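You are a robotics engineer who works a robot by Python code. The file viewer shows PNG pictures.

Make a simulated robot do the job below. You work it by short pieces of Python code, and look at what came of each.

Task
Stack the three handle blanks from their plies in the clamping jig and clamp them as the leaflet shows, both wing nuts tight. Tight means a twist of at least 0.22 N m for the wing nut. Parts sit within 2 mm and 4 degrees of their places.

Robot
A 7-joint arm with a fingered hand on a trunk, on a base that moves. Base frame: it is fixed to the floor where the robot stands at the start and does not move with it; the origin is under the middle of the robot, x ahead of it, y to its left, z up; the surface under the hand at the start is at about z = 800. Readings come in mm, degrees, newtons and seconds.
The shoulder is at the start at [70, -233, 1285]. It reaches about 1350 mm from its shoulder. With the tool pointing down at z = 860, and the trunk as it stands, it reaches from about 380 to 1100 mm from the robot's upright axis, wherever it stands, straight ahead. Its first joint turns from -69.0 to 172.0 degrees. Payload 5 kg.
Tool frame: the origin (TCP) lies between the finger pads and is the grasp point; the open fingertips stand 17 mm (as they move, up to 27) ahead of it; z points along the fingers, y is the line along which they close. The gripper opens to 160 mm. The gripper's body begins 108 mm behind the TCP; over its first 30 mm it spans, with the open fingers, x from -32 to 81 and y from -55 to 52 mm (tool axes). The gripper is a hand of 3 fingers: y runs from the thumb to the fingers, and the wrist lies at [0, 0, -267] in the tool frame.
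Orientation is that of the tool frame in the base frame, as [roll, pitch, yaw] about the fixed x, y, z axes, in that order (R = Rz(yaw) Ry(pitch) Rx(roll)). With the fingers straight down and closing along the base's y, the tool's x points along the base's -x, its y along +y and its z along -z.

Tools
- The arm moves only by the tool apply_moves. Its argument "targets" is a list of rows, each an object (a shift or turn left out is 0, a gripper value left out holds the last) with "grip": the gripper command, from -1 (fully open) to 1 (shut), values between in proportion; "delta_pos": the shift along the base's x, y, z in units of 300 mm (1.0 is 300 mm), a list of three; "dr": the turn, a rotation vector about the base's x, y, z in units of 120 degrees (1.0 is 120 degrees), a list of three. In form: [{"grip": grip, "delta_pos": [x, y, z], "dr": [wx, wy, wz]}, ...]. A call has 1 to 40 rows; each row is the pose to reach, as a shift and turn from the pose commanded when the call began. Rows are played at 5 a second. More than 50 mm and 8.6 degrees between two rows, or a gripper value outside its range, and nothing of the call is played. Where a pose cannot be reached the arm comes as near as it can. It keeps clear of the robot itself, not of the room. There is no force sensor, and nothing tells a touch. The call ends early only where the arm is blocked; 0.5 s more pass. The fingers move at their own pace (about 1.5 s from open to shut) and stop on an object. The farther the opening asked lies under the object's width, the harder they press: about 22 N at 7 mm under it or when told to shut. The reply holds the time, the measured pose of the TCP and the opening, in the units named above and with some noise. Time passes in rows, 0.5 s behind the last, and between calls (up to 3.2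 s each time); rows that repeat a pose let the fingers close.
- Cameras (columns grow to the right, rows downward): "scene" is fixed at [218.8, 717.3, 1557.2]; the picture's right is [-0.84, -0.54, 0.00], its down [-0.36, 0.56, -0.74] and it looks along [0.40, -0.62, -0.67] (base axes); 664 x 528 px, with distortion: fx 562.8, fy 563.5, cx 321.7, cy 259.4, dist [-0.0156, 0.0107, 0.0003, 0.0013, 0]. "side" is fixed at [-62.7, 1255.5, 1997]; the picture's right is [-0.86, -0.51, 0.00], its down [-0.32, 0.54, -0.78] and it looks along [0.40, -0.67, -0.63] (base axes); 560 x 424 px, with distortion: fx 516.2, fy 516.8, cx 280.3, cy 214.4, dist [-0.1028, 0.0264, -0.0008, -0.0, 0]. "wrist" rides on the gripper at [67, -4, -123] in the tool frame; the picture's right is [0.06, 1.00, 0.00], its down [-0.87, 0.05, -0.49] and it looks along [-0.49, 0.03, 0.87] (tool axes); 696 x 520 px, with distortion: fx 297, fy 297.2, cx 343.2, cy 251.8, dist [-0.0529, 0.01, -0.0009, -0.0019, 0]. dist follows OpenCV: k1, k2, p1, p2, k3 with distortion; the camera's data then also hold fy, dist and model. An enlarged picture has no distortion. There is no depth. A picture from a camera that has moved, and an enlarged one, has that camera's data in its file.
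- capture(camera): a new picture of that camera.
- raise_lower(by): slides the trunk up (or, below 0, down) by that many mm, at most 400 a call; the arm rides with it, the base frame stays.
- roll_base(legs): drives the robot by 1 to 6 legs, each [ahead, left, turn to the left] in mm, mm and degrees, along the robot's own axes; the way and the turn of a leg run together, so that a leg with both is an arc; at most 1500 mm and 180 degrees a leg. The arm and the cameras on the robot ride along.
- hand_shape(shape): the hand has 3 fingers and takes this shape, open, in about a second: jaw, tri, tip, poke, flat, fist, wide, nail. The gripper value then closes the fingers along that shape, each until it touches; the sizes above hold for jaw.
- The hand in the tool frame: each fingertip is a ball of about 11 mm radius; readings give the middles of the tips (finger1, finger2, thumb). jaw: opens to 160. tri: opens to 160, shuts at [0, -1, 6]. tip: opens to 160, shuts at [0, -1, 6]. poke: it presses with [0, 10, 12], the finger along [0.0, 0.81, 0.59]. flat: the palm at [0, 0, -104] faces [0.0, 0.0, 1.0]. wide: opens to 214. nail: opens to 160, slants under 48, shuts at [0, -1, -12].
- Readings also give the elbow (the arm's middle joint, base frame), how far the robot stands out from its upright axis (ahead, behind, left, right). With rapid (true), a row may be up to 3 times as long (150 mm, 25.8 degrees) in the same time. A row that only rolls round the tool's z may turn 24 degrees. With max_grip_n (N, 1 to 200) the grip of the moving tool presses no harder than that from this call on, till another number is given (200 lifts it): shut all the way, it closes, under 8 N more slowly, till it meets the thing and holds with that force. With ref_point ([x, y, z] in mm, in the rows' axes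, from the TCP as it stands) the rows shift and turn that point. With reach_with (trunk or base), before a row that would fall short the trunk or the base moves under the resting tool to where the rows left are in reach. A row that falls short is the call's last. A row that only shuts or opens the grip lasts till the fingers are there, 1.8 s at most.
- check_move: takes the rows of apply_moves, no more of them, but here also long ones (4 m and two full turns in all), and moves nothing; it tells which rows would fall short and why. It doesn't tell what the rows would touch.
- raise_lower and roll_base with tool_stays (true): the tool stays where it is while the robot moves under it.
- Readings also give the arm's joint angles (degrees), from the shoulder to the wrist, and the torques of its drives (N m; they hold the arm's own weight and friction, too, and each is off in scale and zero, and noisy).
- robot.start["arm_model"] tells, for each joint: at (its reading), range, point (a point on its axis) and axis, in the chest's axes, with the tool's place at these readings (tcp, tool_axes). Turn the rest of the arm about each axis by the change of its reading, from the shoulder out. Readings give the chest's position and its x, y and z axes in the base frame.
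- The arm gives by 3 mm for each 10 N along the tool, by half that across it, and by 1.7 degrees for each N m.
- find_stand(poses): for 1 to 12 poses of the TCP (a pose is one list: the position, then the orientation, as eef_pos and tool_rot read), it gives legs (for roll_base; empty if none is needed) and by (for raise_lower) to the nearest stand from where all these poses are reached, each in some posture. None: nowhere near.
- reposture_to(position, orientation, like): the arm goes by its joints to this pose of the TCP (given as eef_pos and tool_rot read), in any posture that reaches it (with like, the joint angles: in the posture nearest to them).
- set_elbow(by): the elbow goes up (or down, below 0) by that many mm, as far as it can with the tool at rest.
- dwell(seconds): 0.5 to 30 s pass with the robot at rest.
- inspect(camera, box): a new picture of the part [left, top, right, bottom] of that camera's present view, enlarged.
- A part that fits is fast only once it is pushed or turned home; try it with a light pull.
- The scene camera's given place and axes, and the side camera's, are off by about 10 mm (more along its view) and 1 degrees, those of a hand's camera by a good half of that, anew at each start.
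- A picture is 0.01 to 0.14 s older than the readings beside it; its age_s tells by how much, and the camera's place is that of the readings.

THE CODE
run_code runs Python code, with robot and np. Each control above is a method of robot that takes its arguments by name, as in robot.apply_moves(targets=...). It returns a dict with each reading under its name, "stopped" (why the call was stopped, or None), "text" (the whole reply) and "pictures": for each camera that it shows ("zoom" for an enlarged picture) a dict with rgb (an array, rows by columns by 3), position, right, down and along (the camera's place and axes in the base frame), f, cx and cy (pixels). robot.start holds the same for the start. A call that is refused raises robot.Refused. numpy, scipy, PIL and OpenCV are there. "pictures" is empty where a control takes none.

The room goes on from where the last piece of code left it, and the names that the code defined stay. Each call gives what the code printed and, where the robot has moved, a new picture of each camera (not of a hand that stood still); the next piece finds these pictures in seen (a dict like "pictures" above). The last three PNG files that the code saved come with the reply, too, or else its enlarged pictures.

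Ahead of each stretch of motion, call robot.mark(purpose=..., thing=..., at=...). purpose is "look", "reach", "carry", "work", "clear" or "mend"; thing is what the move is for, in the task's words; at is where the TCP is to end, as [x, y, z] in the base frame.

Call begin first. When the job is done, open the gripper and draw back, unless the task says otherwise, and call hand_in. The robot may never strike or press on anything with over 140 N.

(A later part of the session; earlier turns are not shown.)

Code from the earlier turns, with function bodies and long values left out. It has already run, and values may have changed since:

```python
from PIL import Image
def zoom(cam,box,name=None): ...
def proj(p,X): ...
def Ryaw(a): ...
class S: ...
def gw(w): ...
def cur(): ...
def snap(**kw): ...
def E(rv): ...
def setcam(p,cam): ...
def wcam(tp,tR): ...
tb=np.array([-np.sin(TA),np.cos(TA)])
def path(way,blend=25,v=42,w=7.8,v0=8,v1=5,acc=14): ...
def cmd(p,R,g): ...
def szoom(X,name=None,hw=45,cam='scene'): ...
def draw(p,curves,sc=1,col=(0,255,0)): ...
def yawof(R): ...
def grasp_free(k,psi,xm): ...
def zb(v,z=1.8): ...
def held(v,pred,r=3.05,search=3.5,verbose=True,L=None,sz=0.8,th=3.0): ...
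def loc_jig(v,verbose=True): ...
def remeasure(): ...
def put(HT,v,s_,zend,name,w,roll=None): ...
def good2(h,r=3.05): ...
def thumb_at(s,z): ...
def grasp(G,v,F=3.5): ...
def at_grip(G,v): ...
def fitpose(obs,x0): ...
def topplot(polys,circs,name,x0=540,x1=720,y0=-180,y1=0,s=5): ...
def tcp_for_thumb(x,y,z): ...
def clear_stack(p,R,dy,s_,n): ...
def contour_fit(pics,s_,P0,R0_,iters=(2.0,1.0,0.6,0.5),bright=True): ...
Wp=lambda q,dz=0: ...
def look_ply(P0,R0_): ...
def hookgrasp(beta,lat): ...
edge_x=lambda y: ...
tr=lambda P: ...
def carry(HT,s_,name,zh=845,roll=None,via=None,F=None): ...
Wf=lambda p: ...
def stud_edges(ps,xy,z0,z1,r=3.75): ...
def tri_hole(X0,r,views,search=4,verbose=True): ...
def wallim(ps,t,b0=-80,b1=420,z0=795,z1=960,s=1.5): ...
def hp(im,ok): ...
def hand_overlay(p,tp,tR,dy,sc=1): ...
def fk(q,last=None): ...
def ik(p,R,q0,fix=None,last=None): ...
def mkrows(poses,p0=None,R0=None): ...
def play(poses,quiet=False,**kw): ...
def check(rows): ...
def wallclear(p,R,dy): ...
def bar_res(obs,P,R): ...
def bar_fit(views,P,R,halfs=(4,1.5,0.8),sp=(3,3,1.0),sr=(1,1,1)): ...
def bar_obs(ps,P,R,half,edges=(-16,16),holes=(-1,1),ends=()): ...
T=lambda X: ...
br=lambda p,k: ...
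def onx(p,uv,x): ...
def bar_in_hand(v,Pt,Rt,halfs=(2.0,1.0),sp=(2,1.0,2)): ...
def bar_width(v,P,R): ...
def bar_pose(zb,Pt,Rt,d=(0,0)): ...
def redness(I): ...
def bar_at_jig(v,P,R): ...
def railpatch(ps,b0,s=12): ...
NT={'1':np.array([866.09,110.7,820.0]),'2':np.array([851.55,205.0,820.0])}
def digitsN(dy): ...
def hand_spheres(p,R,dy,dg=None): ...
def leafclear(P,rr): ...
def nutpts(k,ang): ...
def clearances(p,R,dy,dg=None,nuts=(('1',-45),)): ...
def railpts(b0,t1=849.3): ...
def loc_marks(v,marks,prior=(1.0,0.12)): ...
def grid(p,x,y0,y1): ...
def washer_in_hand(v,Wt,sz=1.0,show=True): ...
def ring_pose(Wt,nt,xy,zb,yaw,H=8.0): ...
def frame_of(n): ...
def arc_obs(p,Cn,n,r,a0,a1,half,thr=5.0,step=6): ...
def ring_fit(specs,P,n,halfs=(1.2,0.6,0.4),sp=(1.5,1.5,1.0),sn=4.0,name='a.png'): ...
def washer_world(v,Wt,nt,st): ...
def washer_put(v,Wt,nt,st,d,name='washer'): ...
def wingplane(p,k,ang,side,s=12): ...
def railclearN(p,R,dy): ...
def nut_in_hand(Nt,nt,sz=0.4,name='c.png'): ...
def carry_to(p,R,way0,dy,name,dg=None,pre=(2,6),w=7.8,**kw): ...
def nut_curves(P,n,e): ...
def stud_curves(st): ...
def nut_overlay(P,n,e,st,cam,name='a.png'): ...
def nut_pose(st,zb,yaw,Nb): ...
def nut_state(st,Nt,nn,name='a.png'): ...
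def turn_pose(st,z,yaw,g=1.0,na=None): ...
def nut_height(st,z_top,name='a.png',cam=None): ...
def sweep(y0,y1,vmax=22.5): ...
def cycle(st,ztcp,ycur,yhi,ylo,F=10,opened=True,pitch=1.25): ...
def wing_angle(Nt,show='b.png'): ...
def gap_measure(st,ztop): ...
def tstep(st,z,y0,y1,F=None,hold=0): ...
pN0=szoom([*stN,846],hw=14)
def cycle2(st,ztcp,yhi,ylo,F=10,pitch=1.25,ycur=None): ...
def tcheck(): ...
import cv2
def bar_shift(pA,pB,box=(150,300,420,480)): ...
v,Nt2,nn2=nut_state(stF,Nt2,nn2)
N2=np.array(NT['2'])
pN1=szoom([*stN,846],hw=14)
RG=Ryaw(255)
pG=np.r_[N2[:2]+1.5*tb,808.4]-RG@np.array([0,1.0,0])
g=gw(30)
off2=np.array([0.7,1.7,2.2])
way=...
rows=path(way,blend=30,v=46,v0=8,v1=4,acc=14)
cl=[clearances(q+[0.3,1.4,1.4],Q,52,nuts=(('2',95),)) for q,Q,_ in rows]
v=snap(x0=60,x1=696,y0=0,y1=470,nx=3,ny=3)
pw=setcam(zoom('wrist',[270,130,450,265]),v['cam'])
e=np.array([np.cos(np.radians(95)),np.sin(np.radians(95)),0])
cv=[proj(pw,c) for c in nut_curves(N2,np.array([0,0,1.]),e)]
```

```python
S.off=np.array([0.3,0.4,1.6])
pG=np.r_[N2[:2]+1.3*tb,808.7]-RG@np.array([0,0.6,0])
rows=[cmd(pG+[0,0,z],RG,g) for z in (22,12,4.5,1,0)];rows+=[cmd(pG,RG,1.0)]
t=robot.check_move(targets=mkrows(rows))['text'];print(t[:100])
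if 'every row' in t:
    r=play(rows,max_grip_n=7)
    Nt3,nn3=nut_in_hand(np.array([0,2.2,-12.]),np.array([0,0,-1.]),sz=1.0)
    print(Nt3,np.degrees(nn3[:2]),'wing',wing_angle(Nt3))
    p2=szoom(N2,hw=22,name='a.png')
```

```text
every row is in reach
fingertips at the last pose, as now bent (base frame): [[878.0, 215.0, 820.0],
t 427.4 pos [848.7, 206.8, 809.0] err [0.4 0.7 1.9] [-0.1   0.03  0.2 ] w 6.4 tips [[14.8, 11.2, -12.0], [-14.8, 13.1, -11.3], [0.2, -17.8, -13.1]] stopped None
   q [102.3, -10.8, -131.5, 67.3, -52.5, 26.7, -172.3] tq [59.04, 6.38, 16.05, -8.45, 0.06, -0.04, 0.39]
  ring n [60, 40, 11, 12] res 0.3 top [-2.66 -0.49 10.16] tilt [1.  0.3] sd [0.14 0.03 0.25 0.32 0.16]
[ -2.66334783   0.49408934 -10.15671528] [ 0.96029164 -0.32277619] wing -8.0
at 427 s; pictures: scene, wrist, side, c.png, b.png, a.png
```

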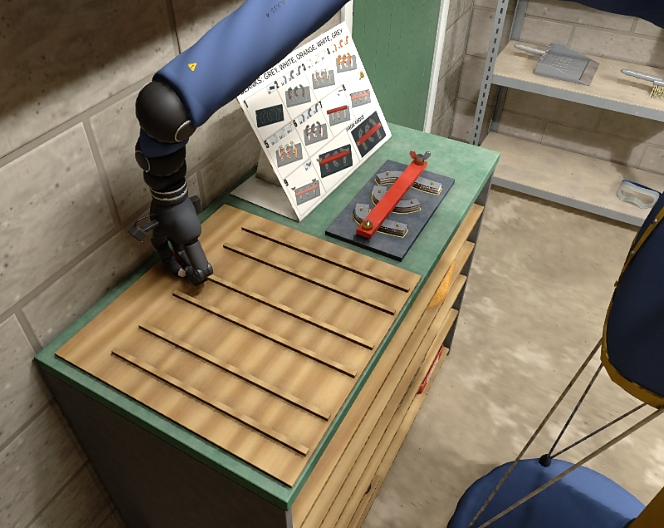

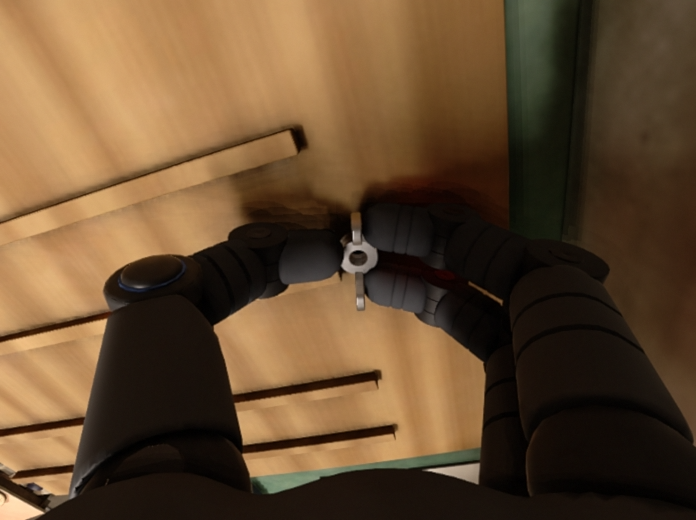

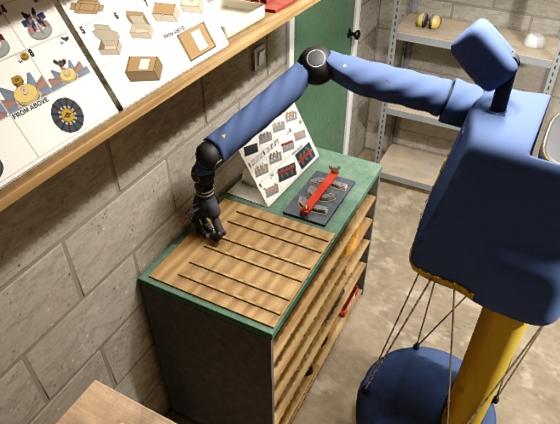

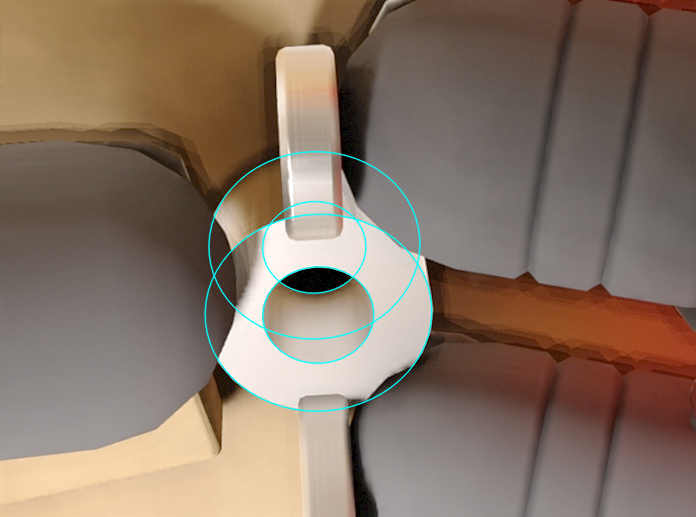

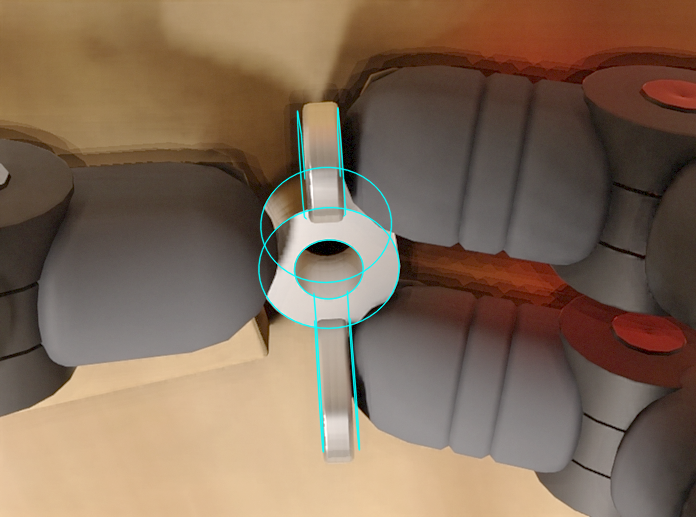

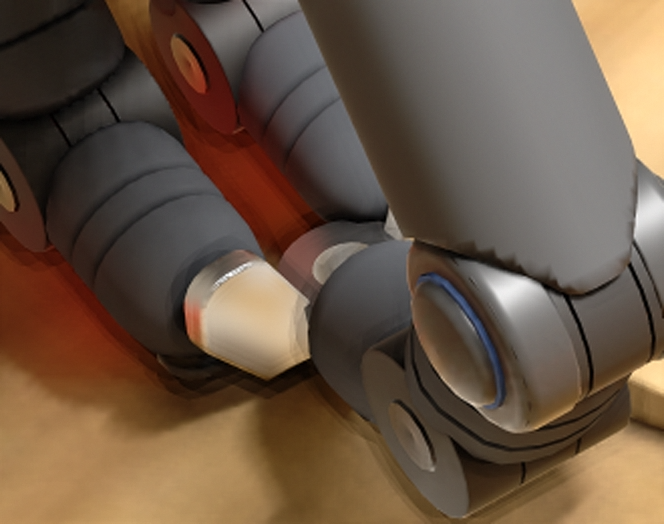

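```python
Nt3,nn3=nut_in_hand(np.array([-2.1,0.6,-11.1]),np.array([0,0,-1.]),sz=0.2);print(Nt3,np.degrees(nn3[:2]))
S.off=np.array([0.,1.2,1.5])
pH,RH_=ring_pose(Nt3,np.array([0,0,-1.]),stN,863.8,254,H=11.5)
robot.mark(purpose='carry',thing='wing nut',at=[float(x) for x in np.r_[pH[:2],853].round(0)])
way0=[(S.p+[-2,0,45],S.R,1.0),(np.array([740,90,893.]),Ryaw(254),1.0)]
r=carry_to(pH,RH_,way0,31,'wing nut',pre=(2,7))
if r: v,Nt3,nn3=nut_state(stN,Nt3,nn3)
```

```text
ring n [60, 42, 12, 12] res 0.3 top [-2.71 -0.5  10.08] tilt [1.  0.2] sd [0.14 0.03 0.25 0.32 0.16]
[ -2.70923915   0.49689765 -10.07588553] [ 1.0334744  -0.24270125]
17 {'wall': np.float64(37.6), 'leaf': np.float64(85.4), 'stud': np.float64(9.4)} every row is in reach
fingertips at the last pose, as now bent (base frame): [[631.0, -49.0, 877.0], [625.0, -78.0, 876.0], [599.0, -55.0, 878.0]]
t 432.0 pos [615.8, -59.7, 864.9] err [-0.2  1.9  1.2] [-0.26  0.18  0.1 ] w 4.1 tips [[15.3, 8.8, -13.4], [-14.8, 13.1, -11.3], [0.6, -16.9, -13.7]] stopped None
   q [115.2, 19.2, -130.9, 121.0, -51.6, 5.3, -159.1] tq [48.77, -0.69, 18.94, -1.96, -0.17, -0.1, 0.44]
outline pts 34 holes 0 res 0.02 sd [0.63 0.32 0.53 0.12 0.13 0.18] true-read [-0.15 -0.72  0.82 -0.02  0.03 -0.06] true-cmd [-0.29  1.16  1.5 ]
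  ring n [59, 33, 8, 11] res 0.33 top [-2.69 -0.82  9.56] tilt [-1.6  5.1] sd [0.16 0.03 0.27 0.39 0.19]
  in hand [-2.69  0.82 -9.56] [-1.6 -5.1] bottom-stud [ 1.1  -0.09] z 863.34
at 432 s; pictures: scene, wrist, side, c.png, a.png
```

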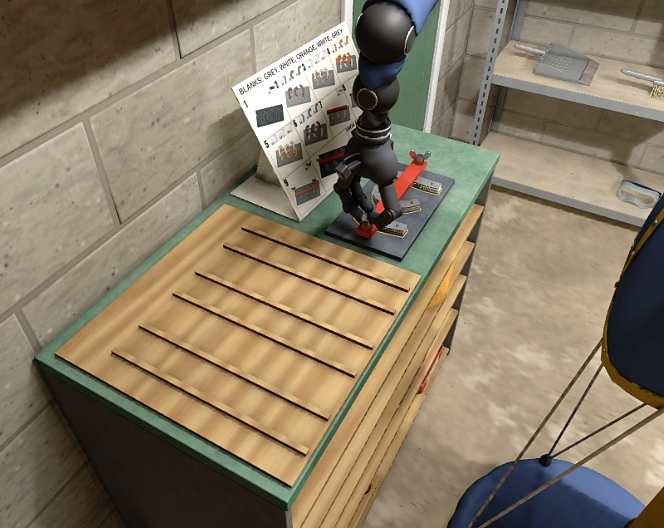

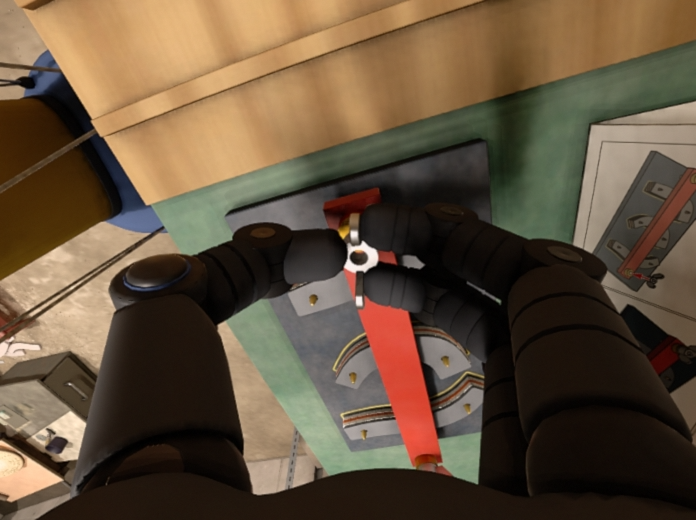

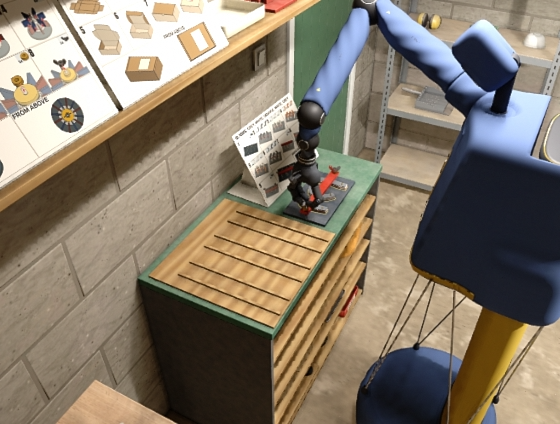

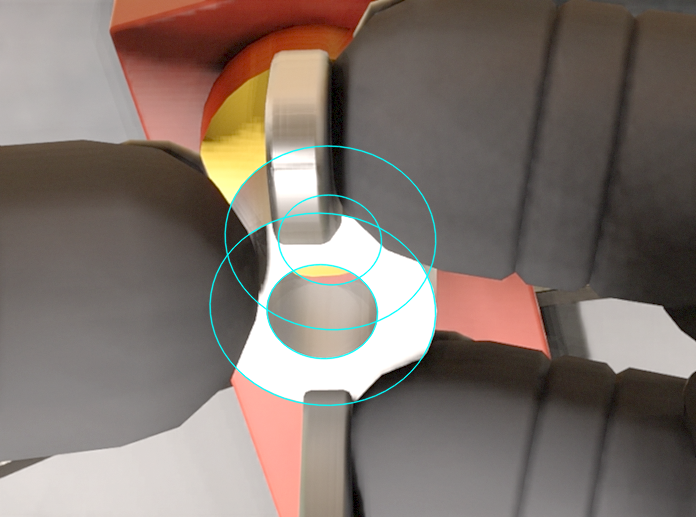

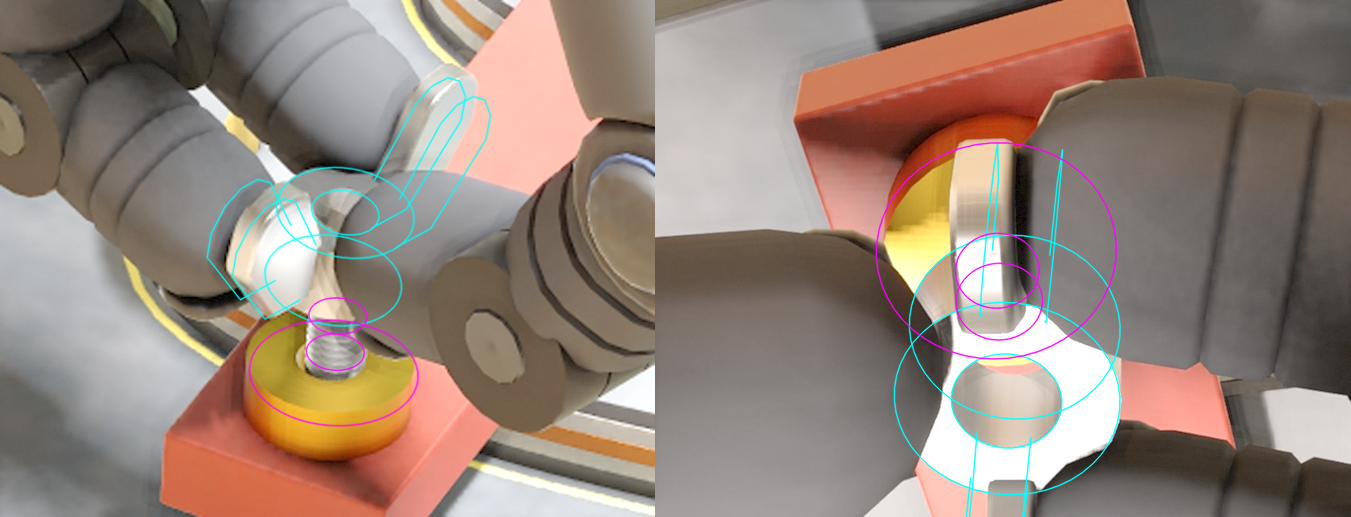

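```python
a3=wing_angle(Nt3+11.6*(nn3-np.array([0,0,-1.])));print('wing',a3)
def ov(Nt,nn,a,v,st,name):
    e=v['tR']@np.array([np.cos(np.radians(a)),np.sin(np.radians(a)),0]);P=v['tp']+v['tR']@Nt;n=v['tR']@nn
    ims=[];t=np.linspace(0,2*np.pi,50)
    for p in (szoom([*st,866],hw=13),szoom([*st,866],hw=9,cam='side')):
        im=draw(br(p,1.0),[proj(p,c) for c in nut_curves(P,n,e)],1,(0,255,255))
        ims.append(cv2.resize(im,(664,524)))
    Image.fromarray(np.hstack(ims)).save(name)
ov(Nt3,nn3,a3,v,stN,'a.png')
cw=wcam(np.zeros(3),np.eye(3));C0=np.array(cw['position'] if isinstance(cw,dict) else cw[0]);d=(Nt3-C0);d/=d[2]
ov(Nt3-1.2*d,nn3,a3,v,stN,'c.png');print(d)
```

```text
wing -9.0
Traceback (most recent call last):
  File "code194", line 11, in <module>
    ov(Nt3-1.2*d,nn3,a3,v,stN,'c.png');print(d)
    ~~^^^^^^^^^^^^^^^^^^^^^^^^^^^^^^^^
  File "code194", line 6, in ov
    im=draw(br(p,1.0),[proj(p,c) for c in nut_curves(P,n,e)],1,(0,255,255))
                                          ~~~~~~~~~~^^^^^^^
  File "code161", line 5, in nut_curves
    return [ci(8.85,0),ci(8.85,11.5),ci(4.33,0)]+[P+s*WPRO[:,:1]*e+WPRO[:,1:]*n+q*m for s in (1,-1) for q in (2.3,-2.3)]
            ~~^^^^^^^^
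  File "code161", line 4, in <lambda>
    e=e-n*(e@n);e/=np.linalg.norm(e);m=np.cross(n,e);t=np.linspace(0,2*np.pi,50);ci=lambda r,dz:P-n*dz+r*(np.cos(t)[:,None]*e+np.sin(t)[:,None]*m)
                                                                                                ~~~~~~^~~~~~~~~~~~~~~~~~~~~~~~~~~~~~~~~~~~~~~~~~~~
ValueError: operands could not be broadcast together with shapes (3,3) (50,3)
at 432 s; pictures: b.png, a.png
```

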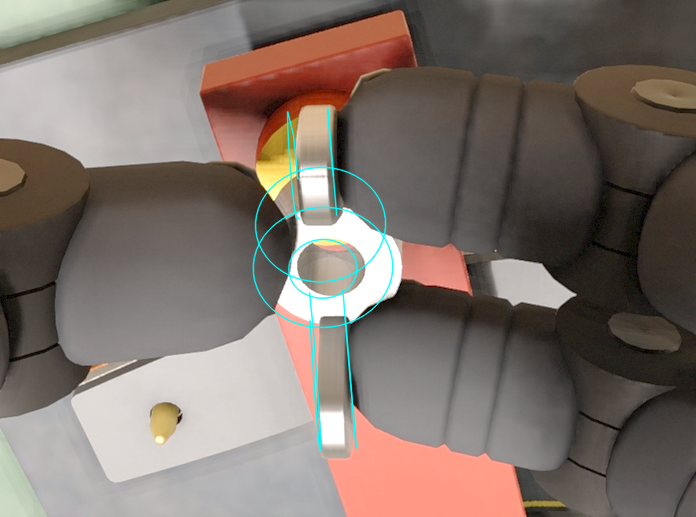

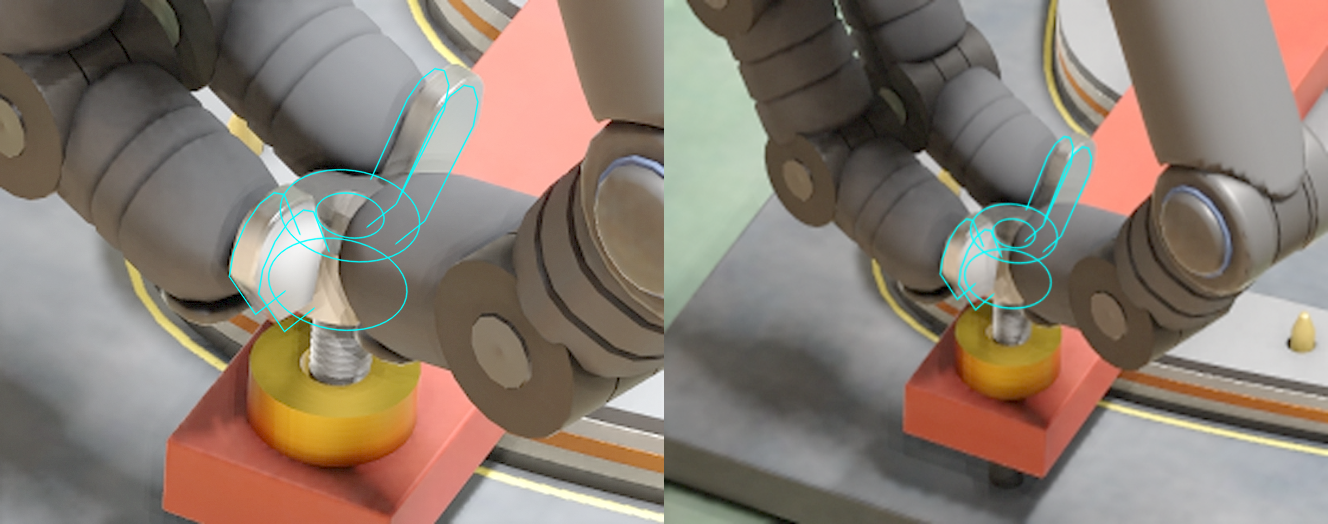

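```python
S.off=np.array([-0.25,1.15,1.5])
Nt3b=Nt3+np.array([0.15,0,-0.3])
nmid=nn3*0.8+0.2*np.array([0,0,-1.]);nmid/=np.linalg.norm(nmid)
def np_(zb,yaw=254):
    p,R=ring_pose(Nt3b,nmid,stN,zb,yaw,H=11.5);return cmd(p,R,1.0)
rows=[np_(z) for z in (863,862,860.8,859.3,857.5,855.5,853.8,852.6)]
t=robot.check_move(targets=mkrows(rows))['text'];print(t[:60])
r=play(rows)
v,Nt4,nn4=nut_state(stN,Nt3,nn3);print('world tilt',np.degrees((v['tR']@nn4)[:2]).round(1))
ov(Nt4,nn4,a3,v,stN,'b.png')
```

```text
every row is in reach
fingertips at the last pose, as now be
t 434.0 pos [614.6, -60.8, 855.1] err [-0.6  0.9  2.3] [-0.27 -0.03  0.16] w 4.8 tips [[15.3, 8.8, -13.4], [-14.8, 13.1, -11.3], [0.6, -16.9, -13.7]] stopped None
   q [113.8, 19.2, -131.0, 118.3, -51.6, 9.7, -161.3] tq [47.85, -0.4, 16.91, -3.47, -0.16, -0.23, 0.33]
outline pts 36 holes 0 res 0.02 sd [0.7  0.26 0.48 0.11 0.12 0.24] true-read [ 0.01  0.11 -0.03  0.05  0.01 -0.07] true-cmd [0.05 0.76 2.54]
  ring n [48, 33, 9, 2] res 0.33 top [-2.11 -0.47 10.23] tilt [-1.8  4. ] sd [0.19 0.03 0.33 0.51 0.43]
  in hand [ -2.11   0.47 -10.23] [-1.8 -4. ] bottom-stud [0.12 0.23] z 854.02
world tilt [-0.  -0.4]
at 434 s; pictures: scene, wrist, side, c.png, a.png, b.png
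```

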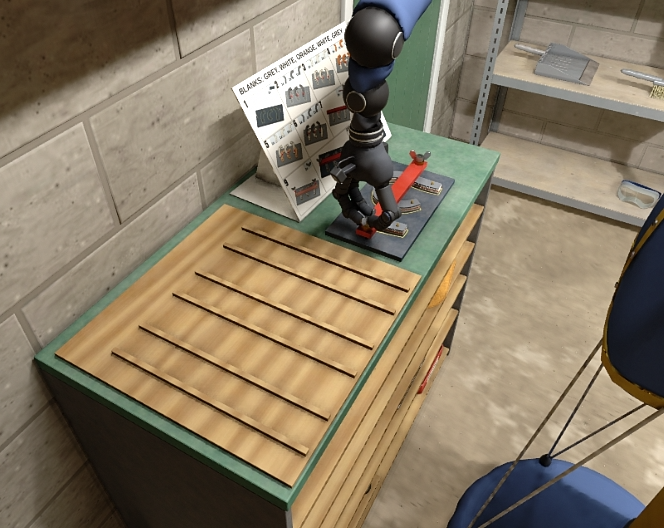

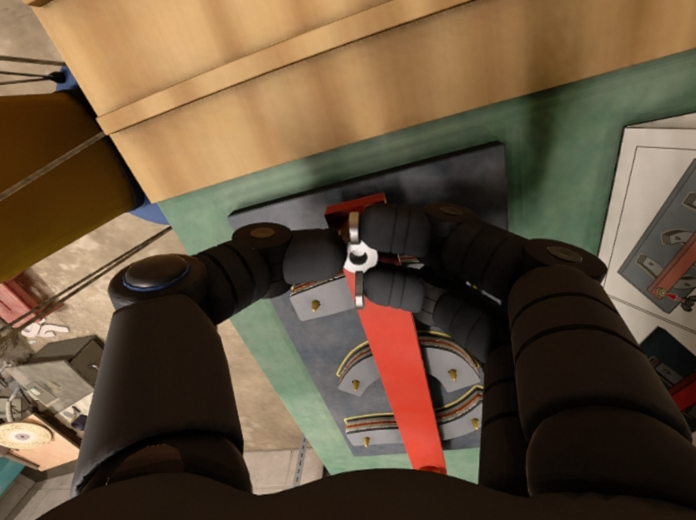

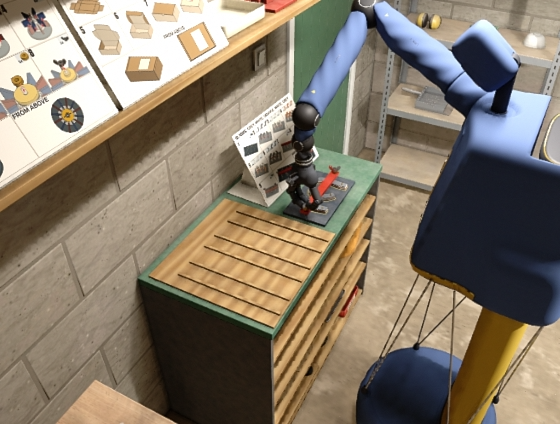

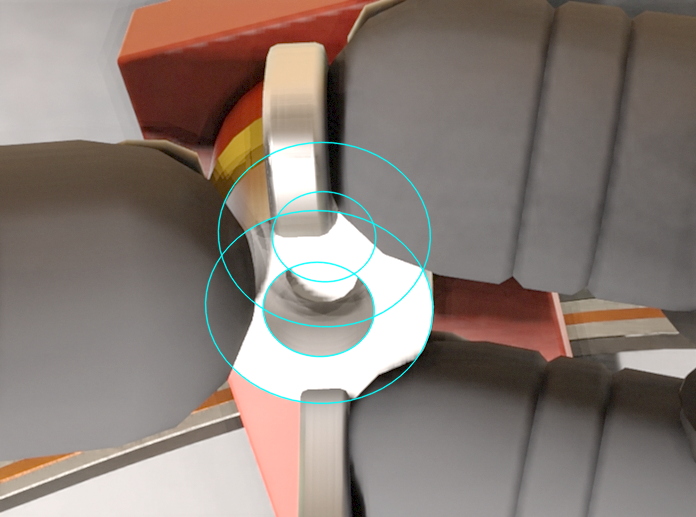

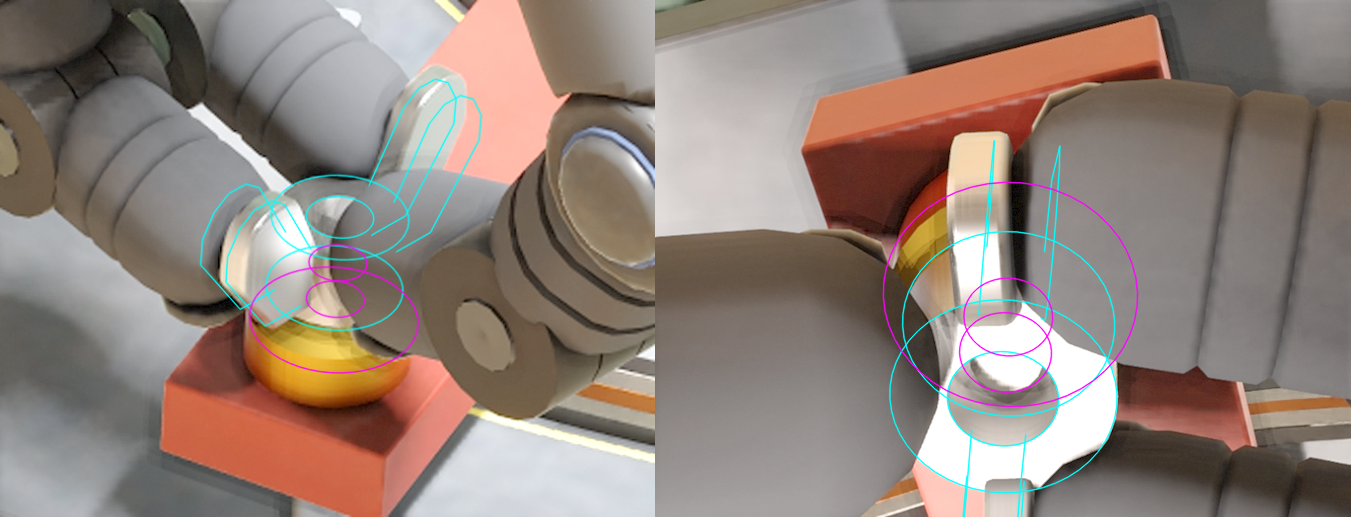

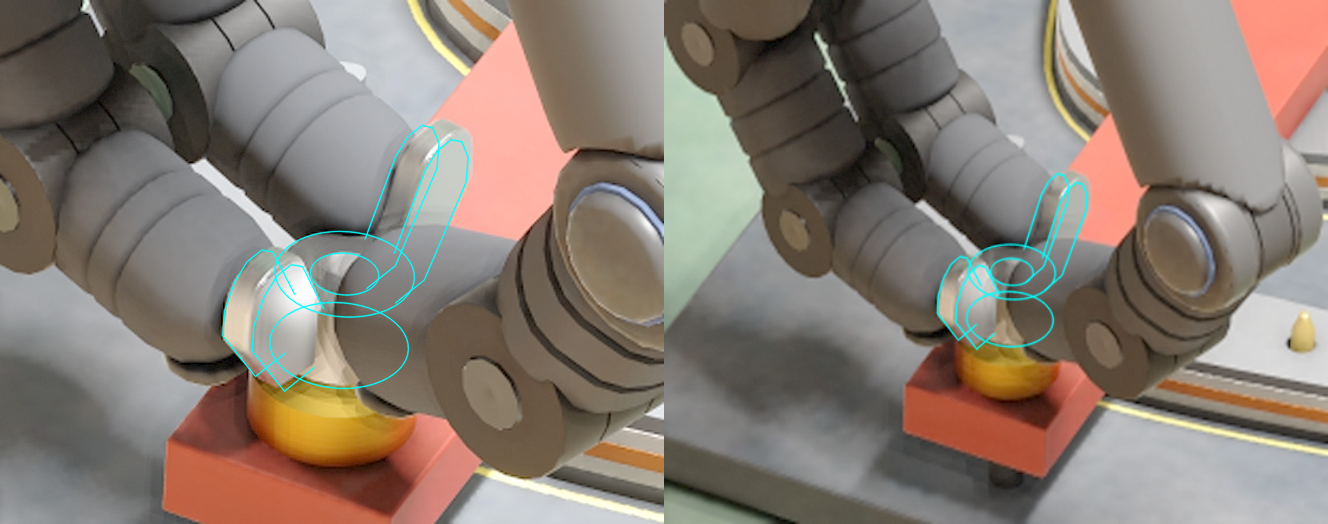

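```python
robot.mark(purpose='work',thing='wing nut',at=[616,-63,853])
na=np.array([-2.1,0.6,0]);rows=[]
for k,y in enumerate((249,242,234.5)):
    f=(k+1)/3;n_=nmid*(1-f)+f*np.array([0,0,-1.]);n_/=np.linalg.norm(n_)
    R=Ryaw(y);ax=np.cross(R@n_,[0,0,1]);R=E(np.degrees(ax))@R
    rows.append(cmd(np.r_[stN,864.5-1.25*(254-y)/360]-R@np.array([-2.1,0.6,-10.2]),R,1.0))
ys=np.r_[234.5-np.cumsum([15]+[21.4]*13+[12,4.3])]
rows+=[turn_pose(stN,854.3-1.25*(254-y)/360,y,1.0,na) for y in ys]
print(ys[-1]);t=robot.check_move(targets=mkrows(rows))['text'];print(t[:100])
if 'every row' in t:
    r=play(rows)
    v,Nt4,nn4=nut_state(stN,Nt4,np.array([0,0,-1.]));print('wing',wing_angle(Nt4))
```

```text
-75.0
every row is in reach
fingertips at the last pose, as now bent (base frame): [[620.0, -44.0, 866.0],
t 438.4 pos [615.4, -61.5, 852.6] err [0.5 0.9 0.9] [-0.12  0.07 -0.  ] w 4.8 tips [[15.3, 8.8, -13.4], [-14.4, 13.0, -11.2], [0.6, -16.9, -13.7]] stopped None
   q [99.7, 27.0, -112.0, 119.5, -70.8, -1.0, 165.6] tq [49.43, 1.28, 18.68, -2.9, -1.0, -1.01, 0.39]
outline pts 40 holes 0 res 0.02 sd [0.27 0.33 0.48 0.1  0.12 0.08] true-read [-0.16 -0.07  0.83 -0.02 -0.01  0.1 ] true-cmd [0.   1.2  1.82]
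  ring n [59, 33, 8, 5] res 0.45 top [-2.34 -0.37 10.4 ] tilt [0.6 0.4] sd [0.14 0.03 0.25 0.44 0.31]
  in hand [ -2.34   0.37 -10.4 ] [ 0.6 -0.4] bottom-stud [ 0.21 -0.34] z 852.38
wing -10.0
at 438 s; pictures: scene, wrist, side, c.png, a.png, b.png
```

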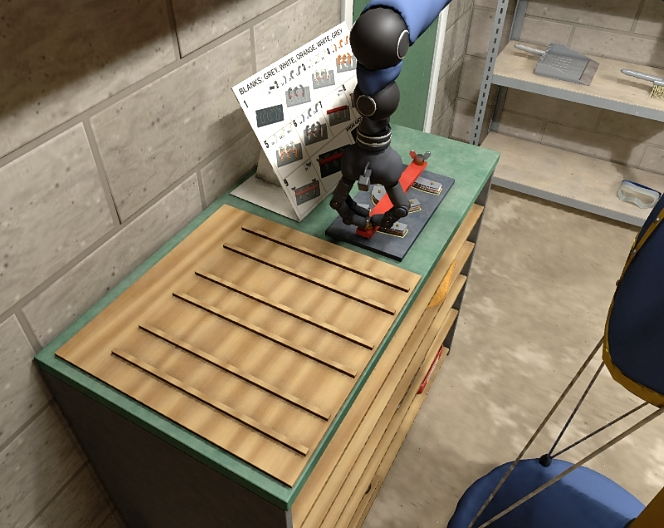

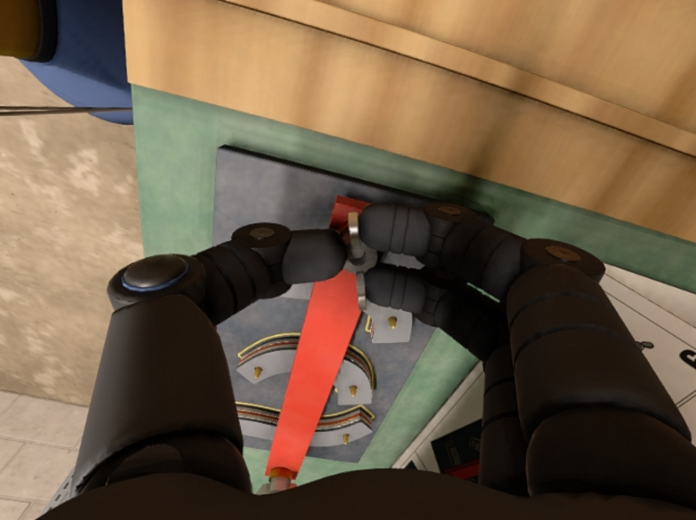

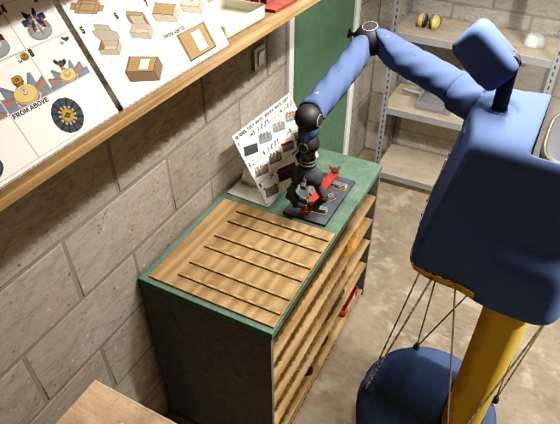

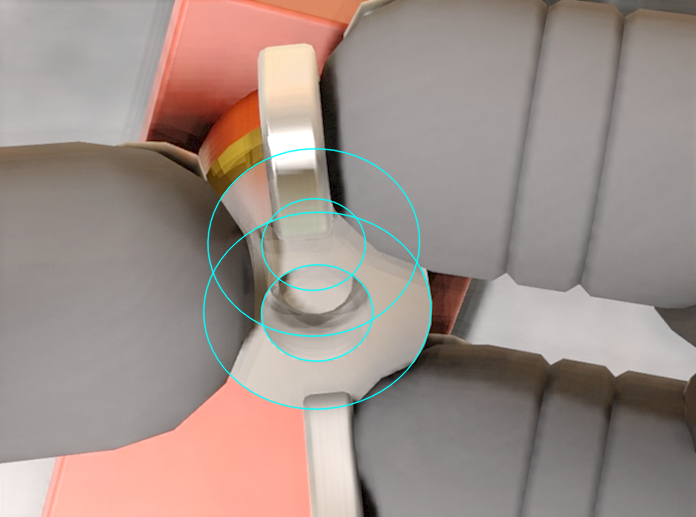

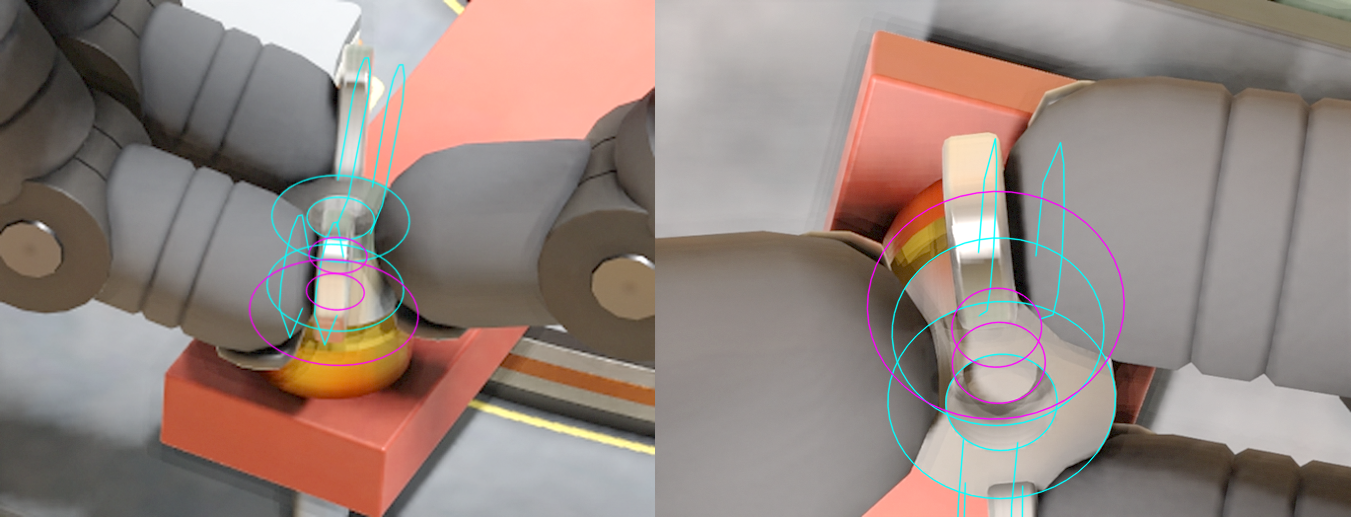

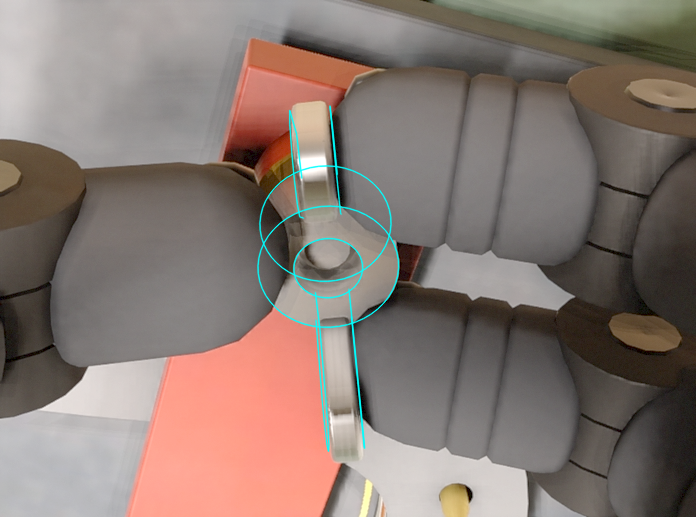

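```python
S.off=np.array([0.,1.15,1.5])
r=cycle2(stN,851.5,130,-76,F=10,ycur=-75)
v,Nt4,nn4=nut_state(stN,np.array([-0.3,2.1,-12.4]),np.array([0,0,-1.]));a=wing_angle(Nt4);print('wing',a,'matching',-76-a)
```

```text
26 every row is in reach
fingertips at the last pose, as now be
t 447.6 pos [612.6, -63.6, 849.9] err [-1.   0.9  0.6] [-0.22 -0.36 -0.3 ] w 7.6 tips [[15.0, 14.4, -12.2], [-14.4, 11.9, -12.0], [0.1, -15.3, -13.9]] stopped None
   q [99.6, 27.2, -112.0, 119.9, -71.0, -1.6, 167.2] tq [52.98, 1.49, 22.51, -3.21, 0.72, -1.21, 0.2]
outline pts 41 holes 0 res 0.03 sd [0.29 0.34 0.46 0.11 0.14 0.09] true-read [ 0.43 -0.09  0.28  0.16  0.06  0.23] true-cmd [-0.47  0.26  0.71]
  ring n [55, 47, 18, 2] res 0.37 top [ 0.14 -2.84 13.11] tilt [ 1.2 -0.3] sd [0.13 0.03 0.23 0.37 0.3 ]
  in hand [  0.14   2.84 -13.11] [1.2 0.3] bottom-stud [ 0.15 -0.53] z 851.61
wing 3.0 matching -79.0
at 448 s; pictures: scene, wrist, side, c.png, a.png, b.png
```

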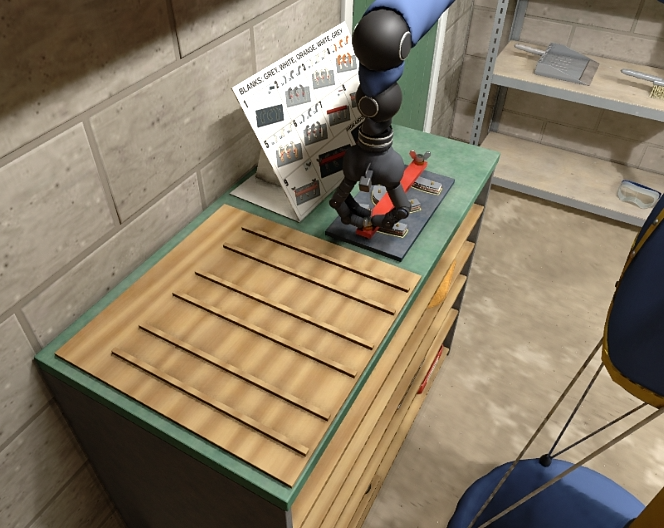

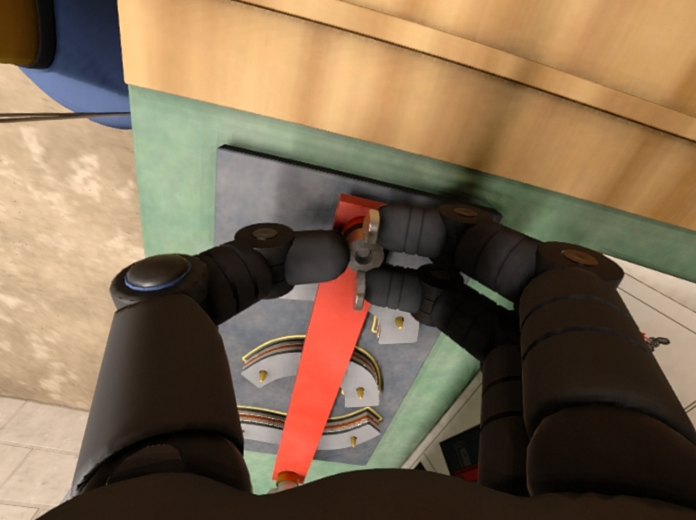

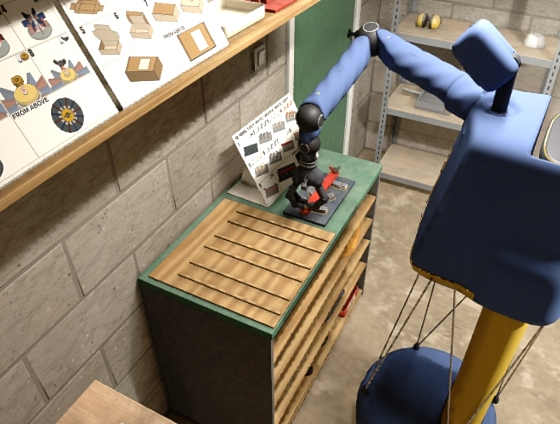

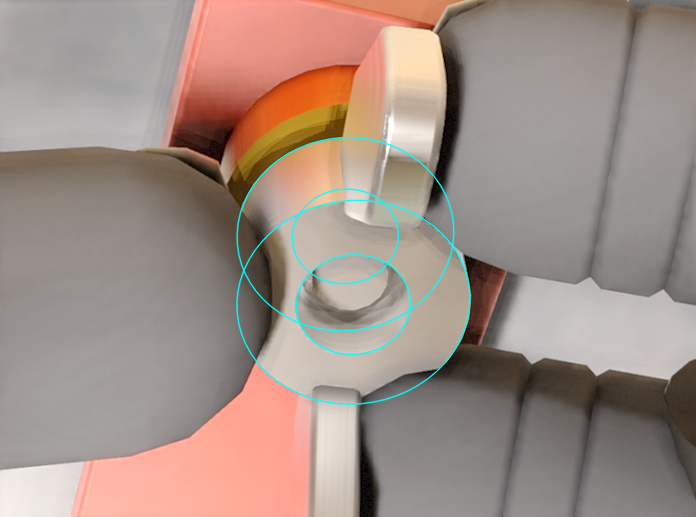

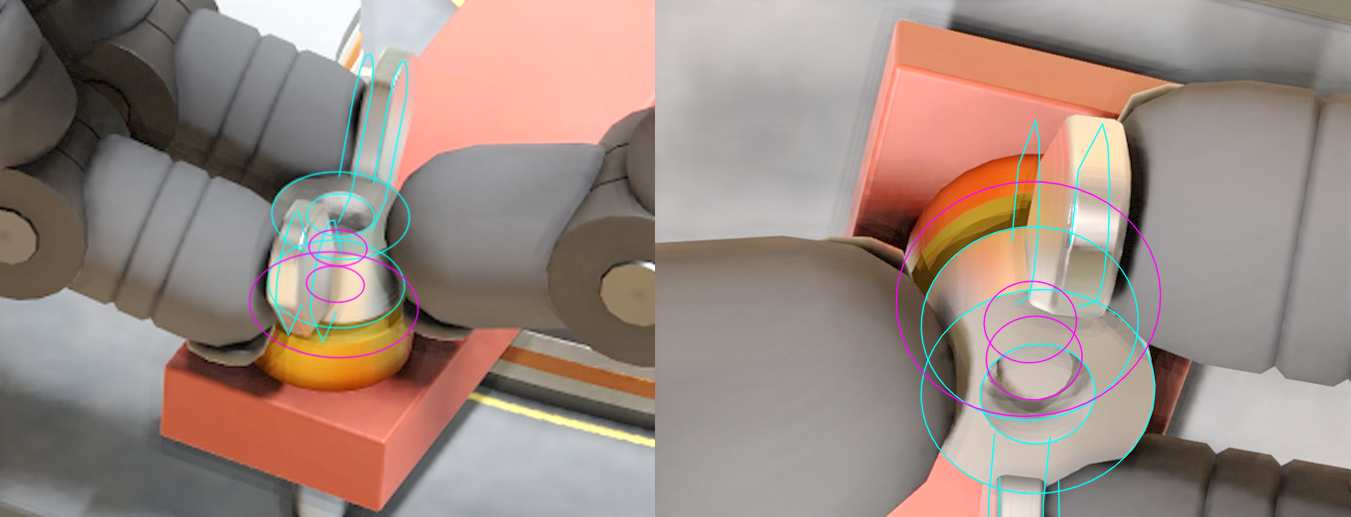

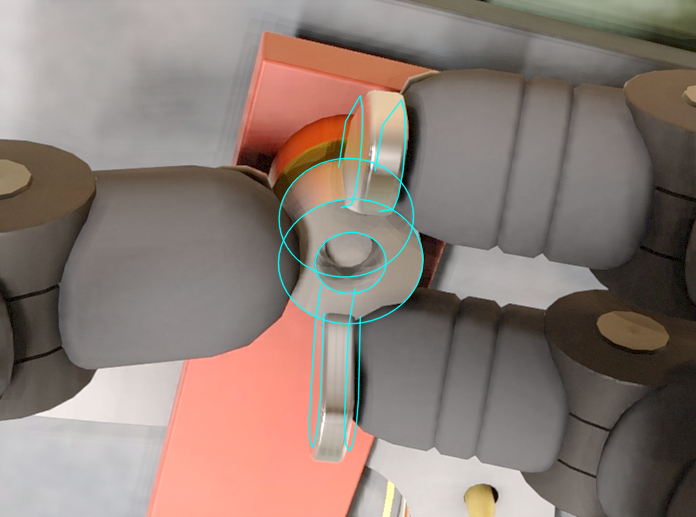

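```python
r=cycle2(stN,850.9,258,-76,F=10,ycur=-76)
v,Nt4,nn4=nut_state(stN,np.array([-0.3,2.1,-12.4]),np.array([0,0,-1.]));a=wing_angle(Nt4);print('wing',a,'matching',-76-a)
```

```text
38 every row is in reach
fingertips at the last pose, as now be
t 459.3 pos [613.9, -62.2, 849.7] err [0.3 2.3 1.5] [-0.34 -0.29 -0.2 ] w 5.1 tips [[14.8, 8.8, -11.9], [-14.9, 16.2, -11.3], [-0.2, -15.9, -12.9]] stopped None
   q [98.5, 27.4, -110.7, 119.7, -72.1, -2.0, 166.9] tq [50.14, 1.92, 19.01, -2.67, -1.65, -0.78, 0.3]
outline pts 42 holes 0 res 0.01 sd [0.25 0.33 0.47 0.1  0.13 0.08] true-read [-0.05  0.04 -0.8   0.09  0.05  0.12] true-cmd [-0.21  2.13  1.08]
  ring n [51, 40, 4, 5] res 0.44 top [-1.36 -2.1  13.12] tilt [-0.1  0.3] sd [0.2  0.05 0.34 0.5  0.37]
  in hand [ -1.36   2.1  -13.12] [-0.1 -0.3] bottom-stud [ 0.09 -0.02] z 850.94
wing -17.0 matching -59.0
at 459 s; pictures: scene, wrist, side, c.png, a.png, b.png
```

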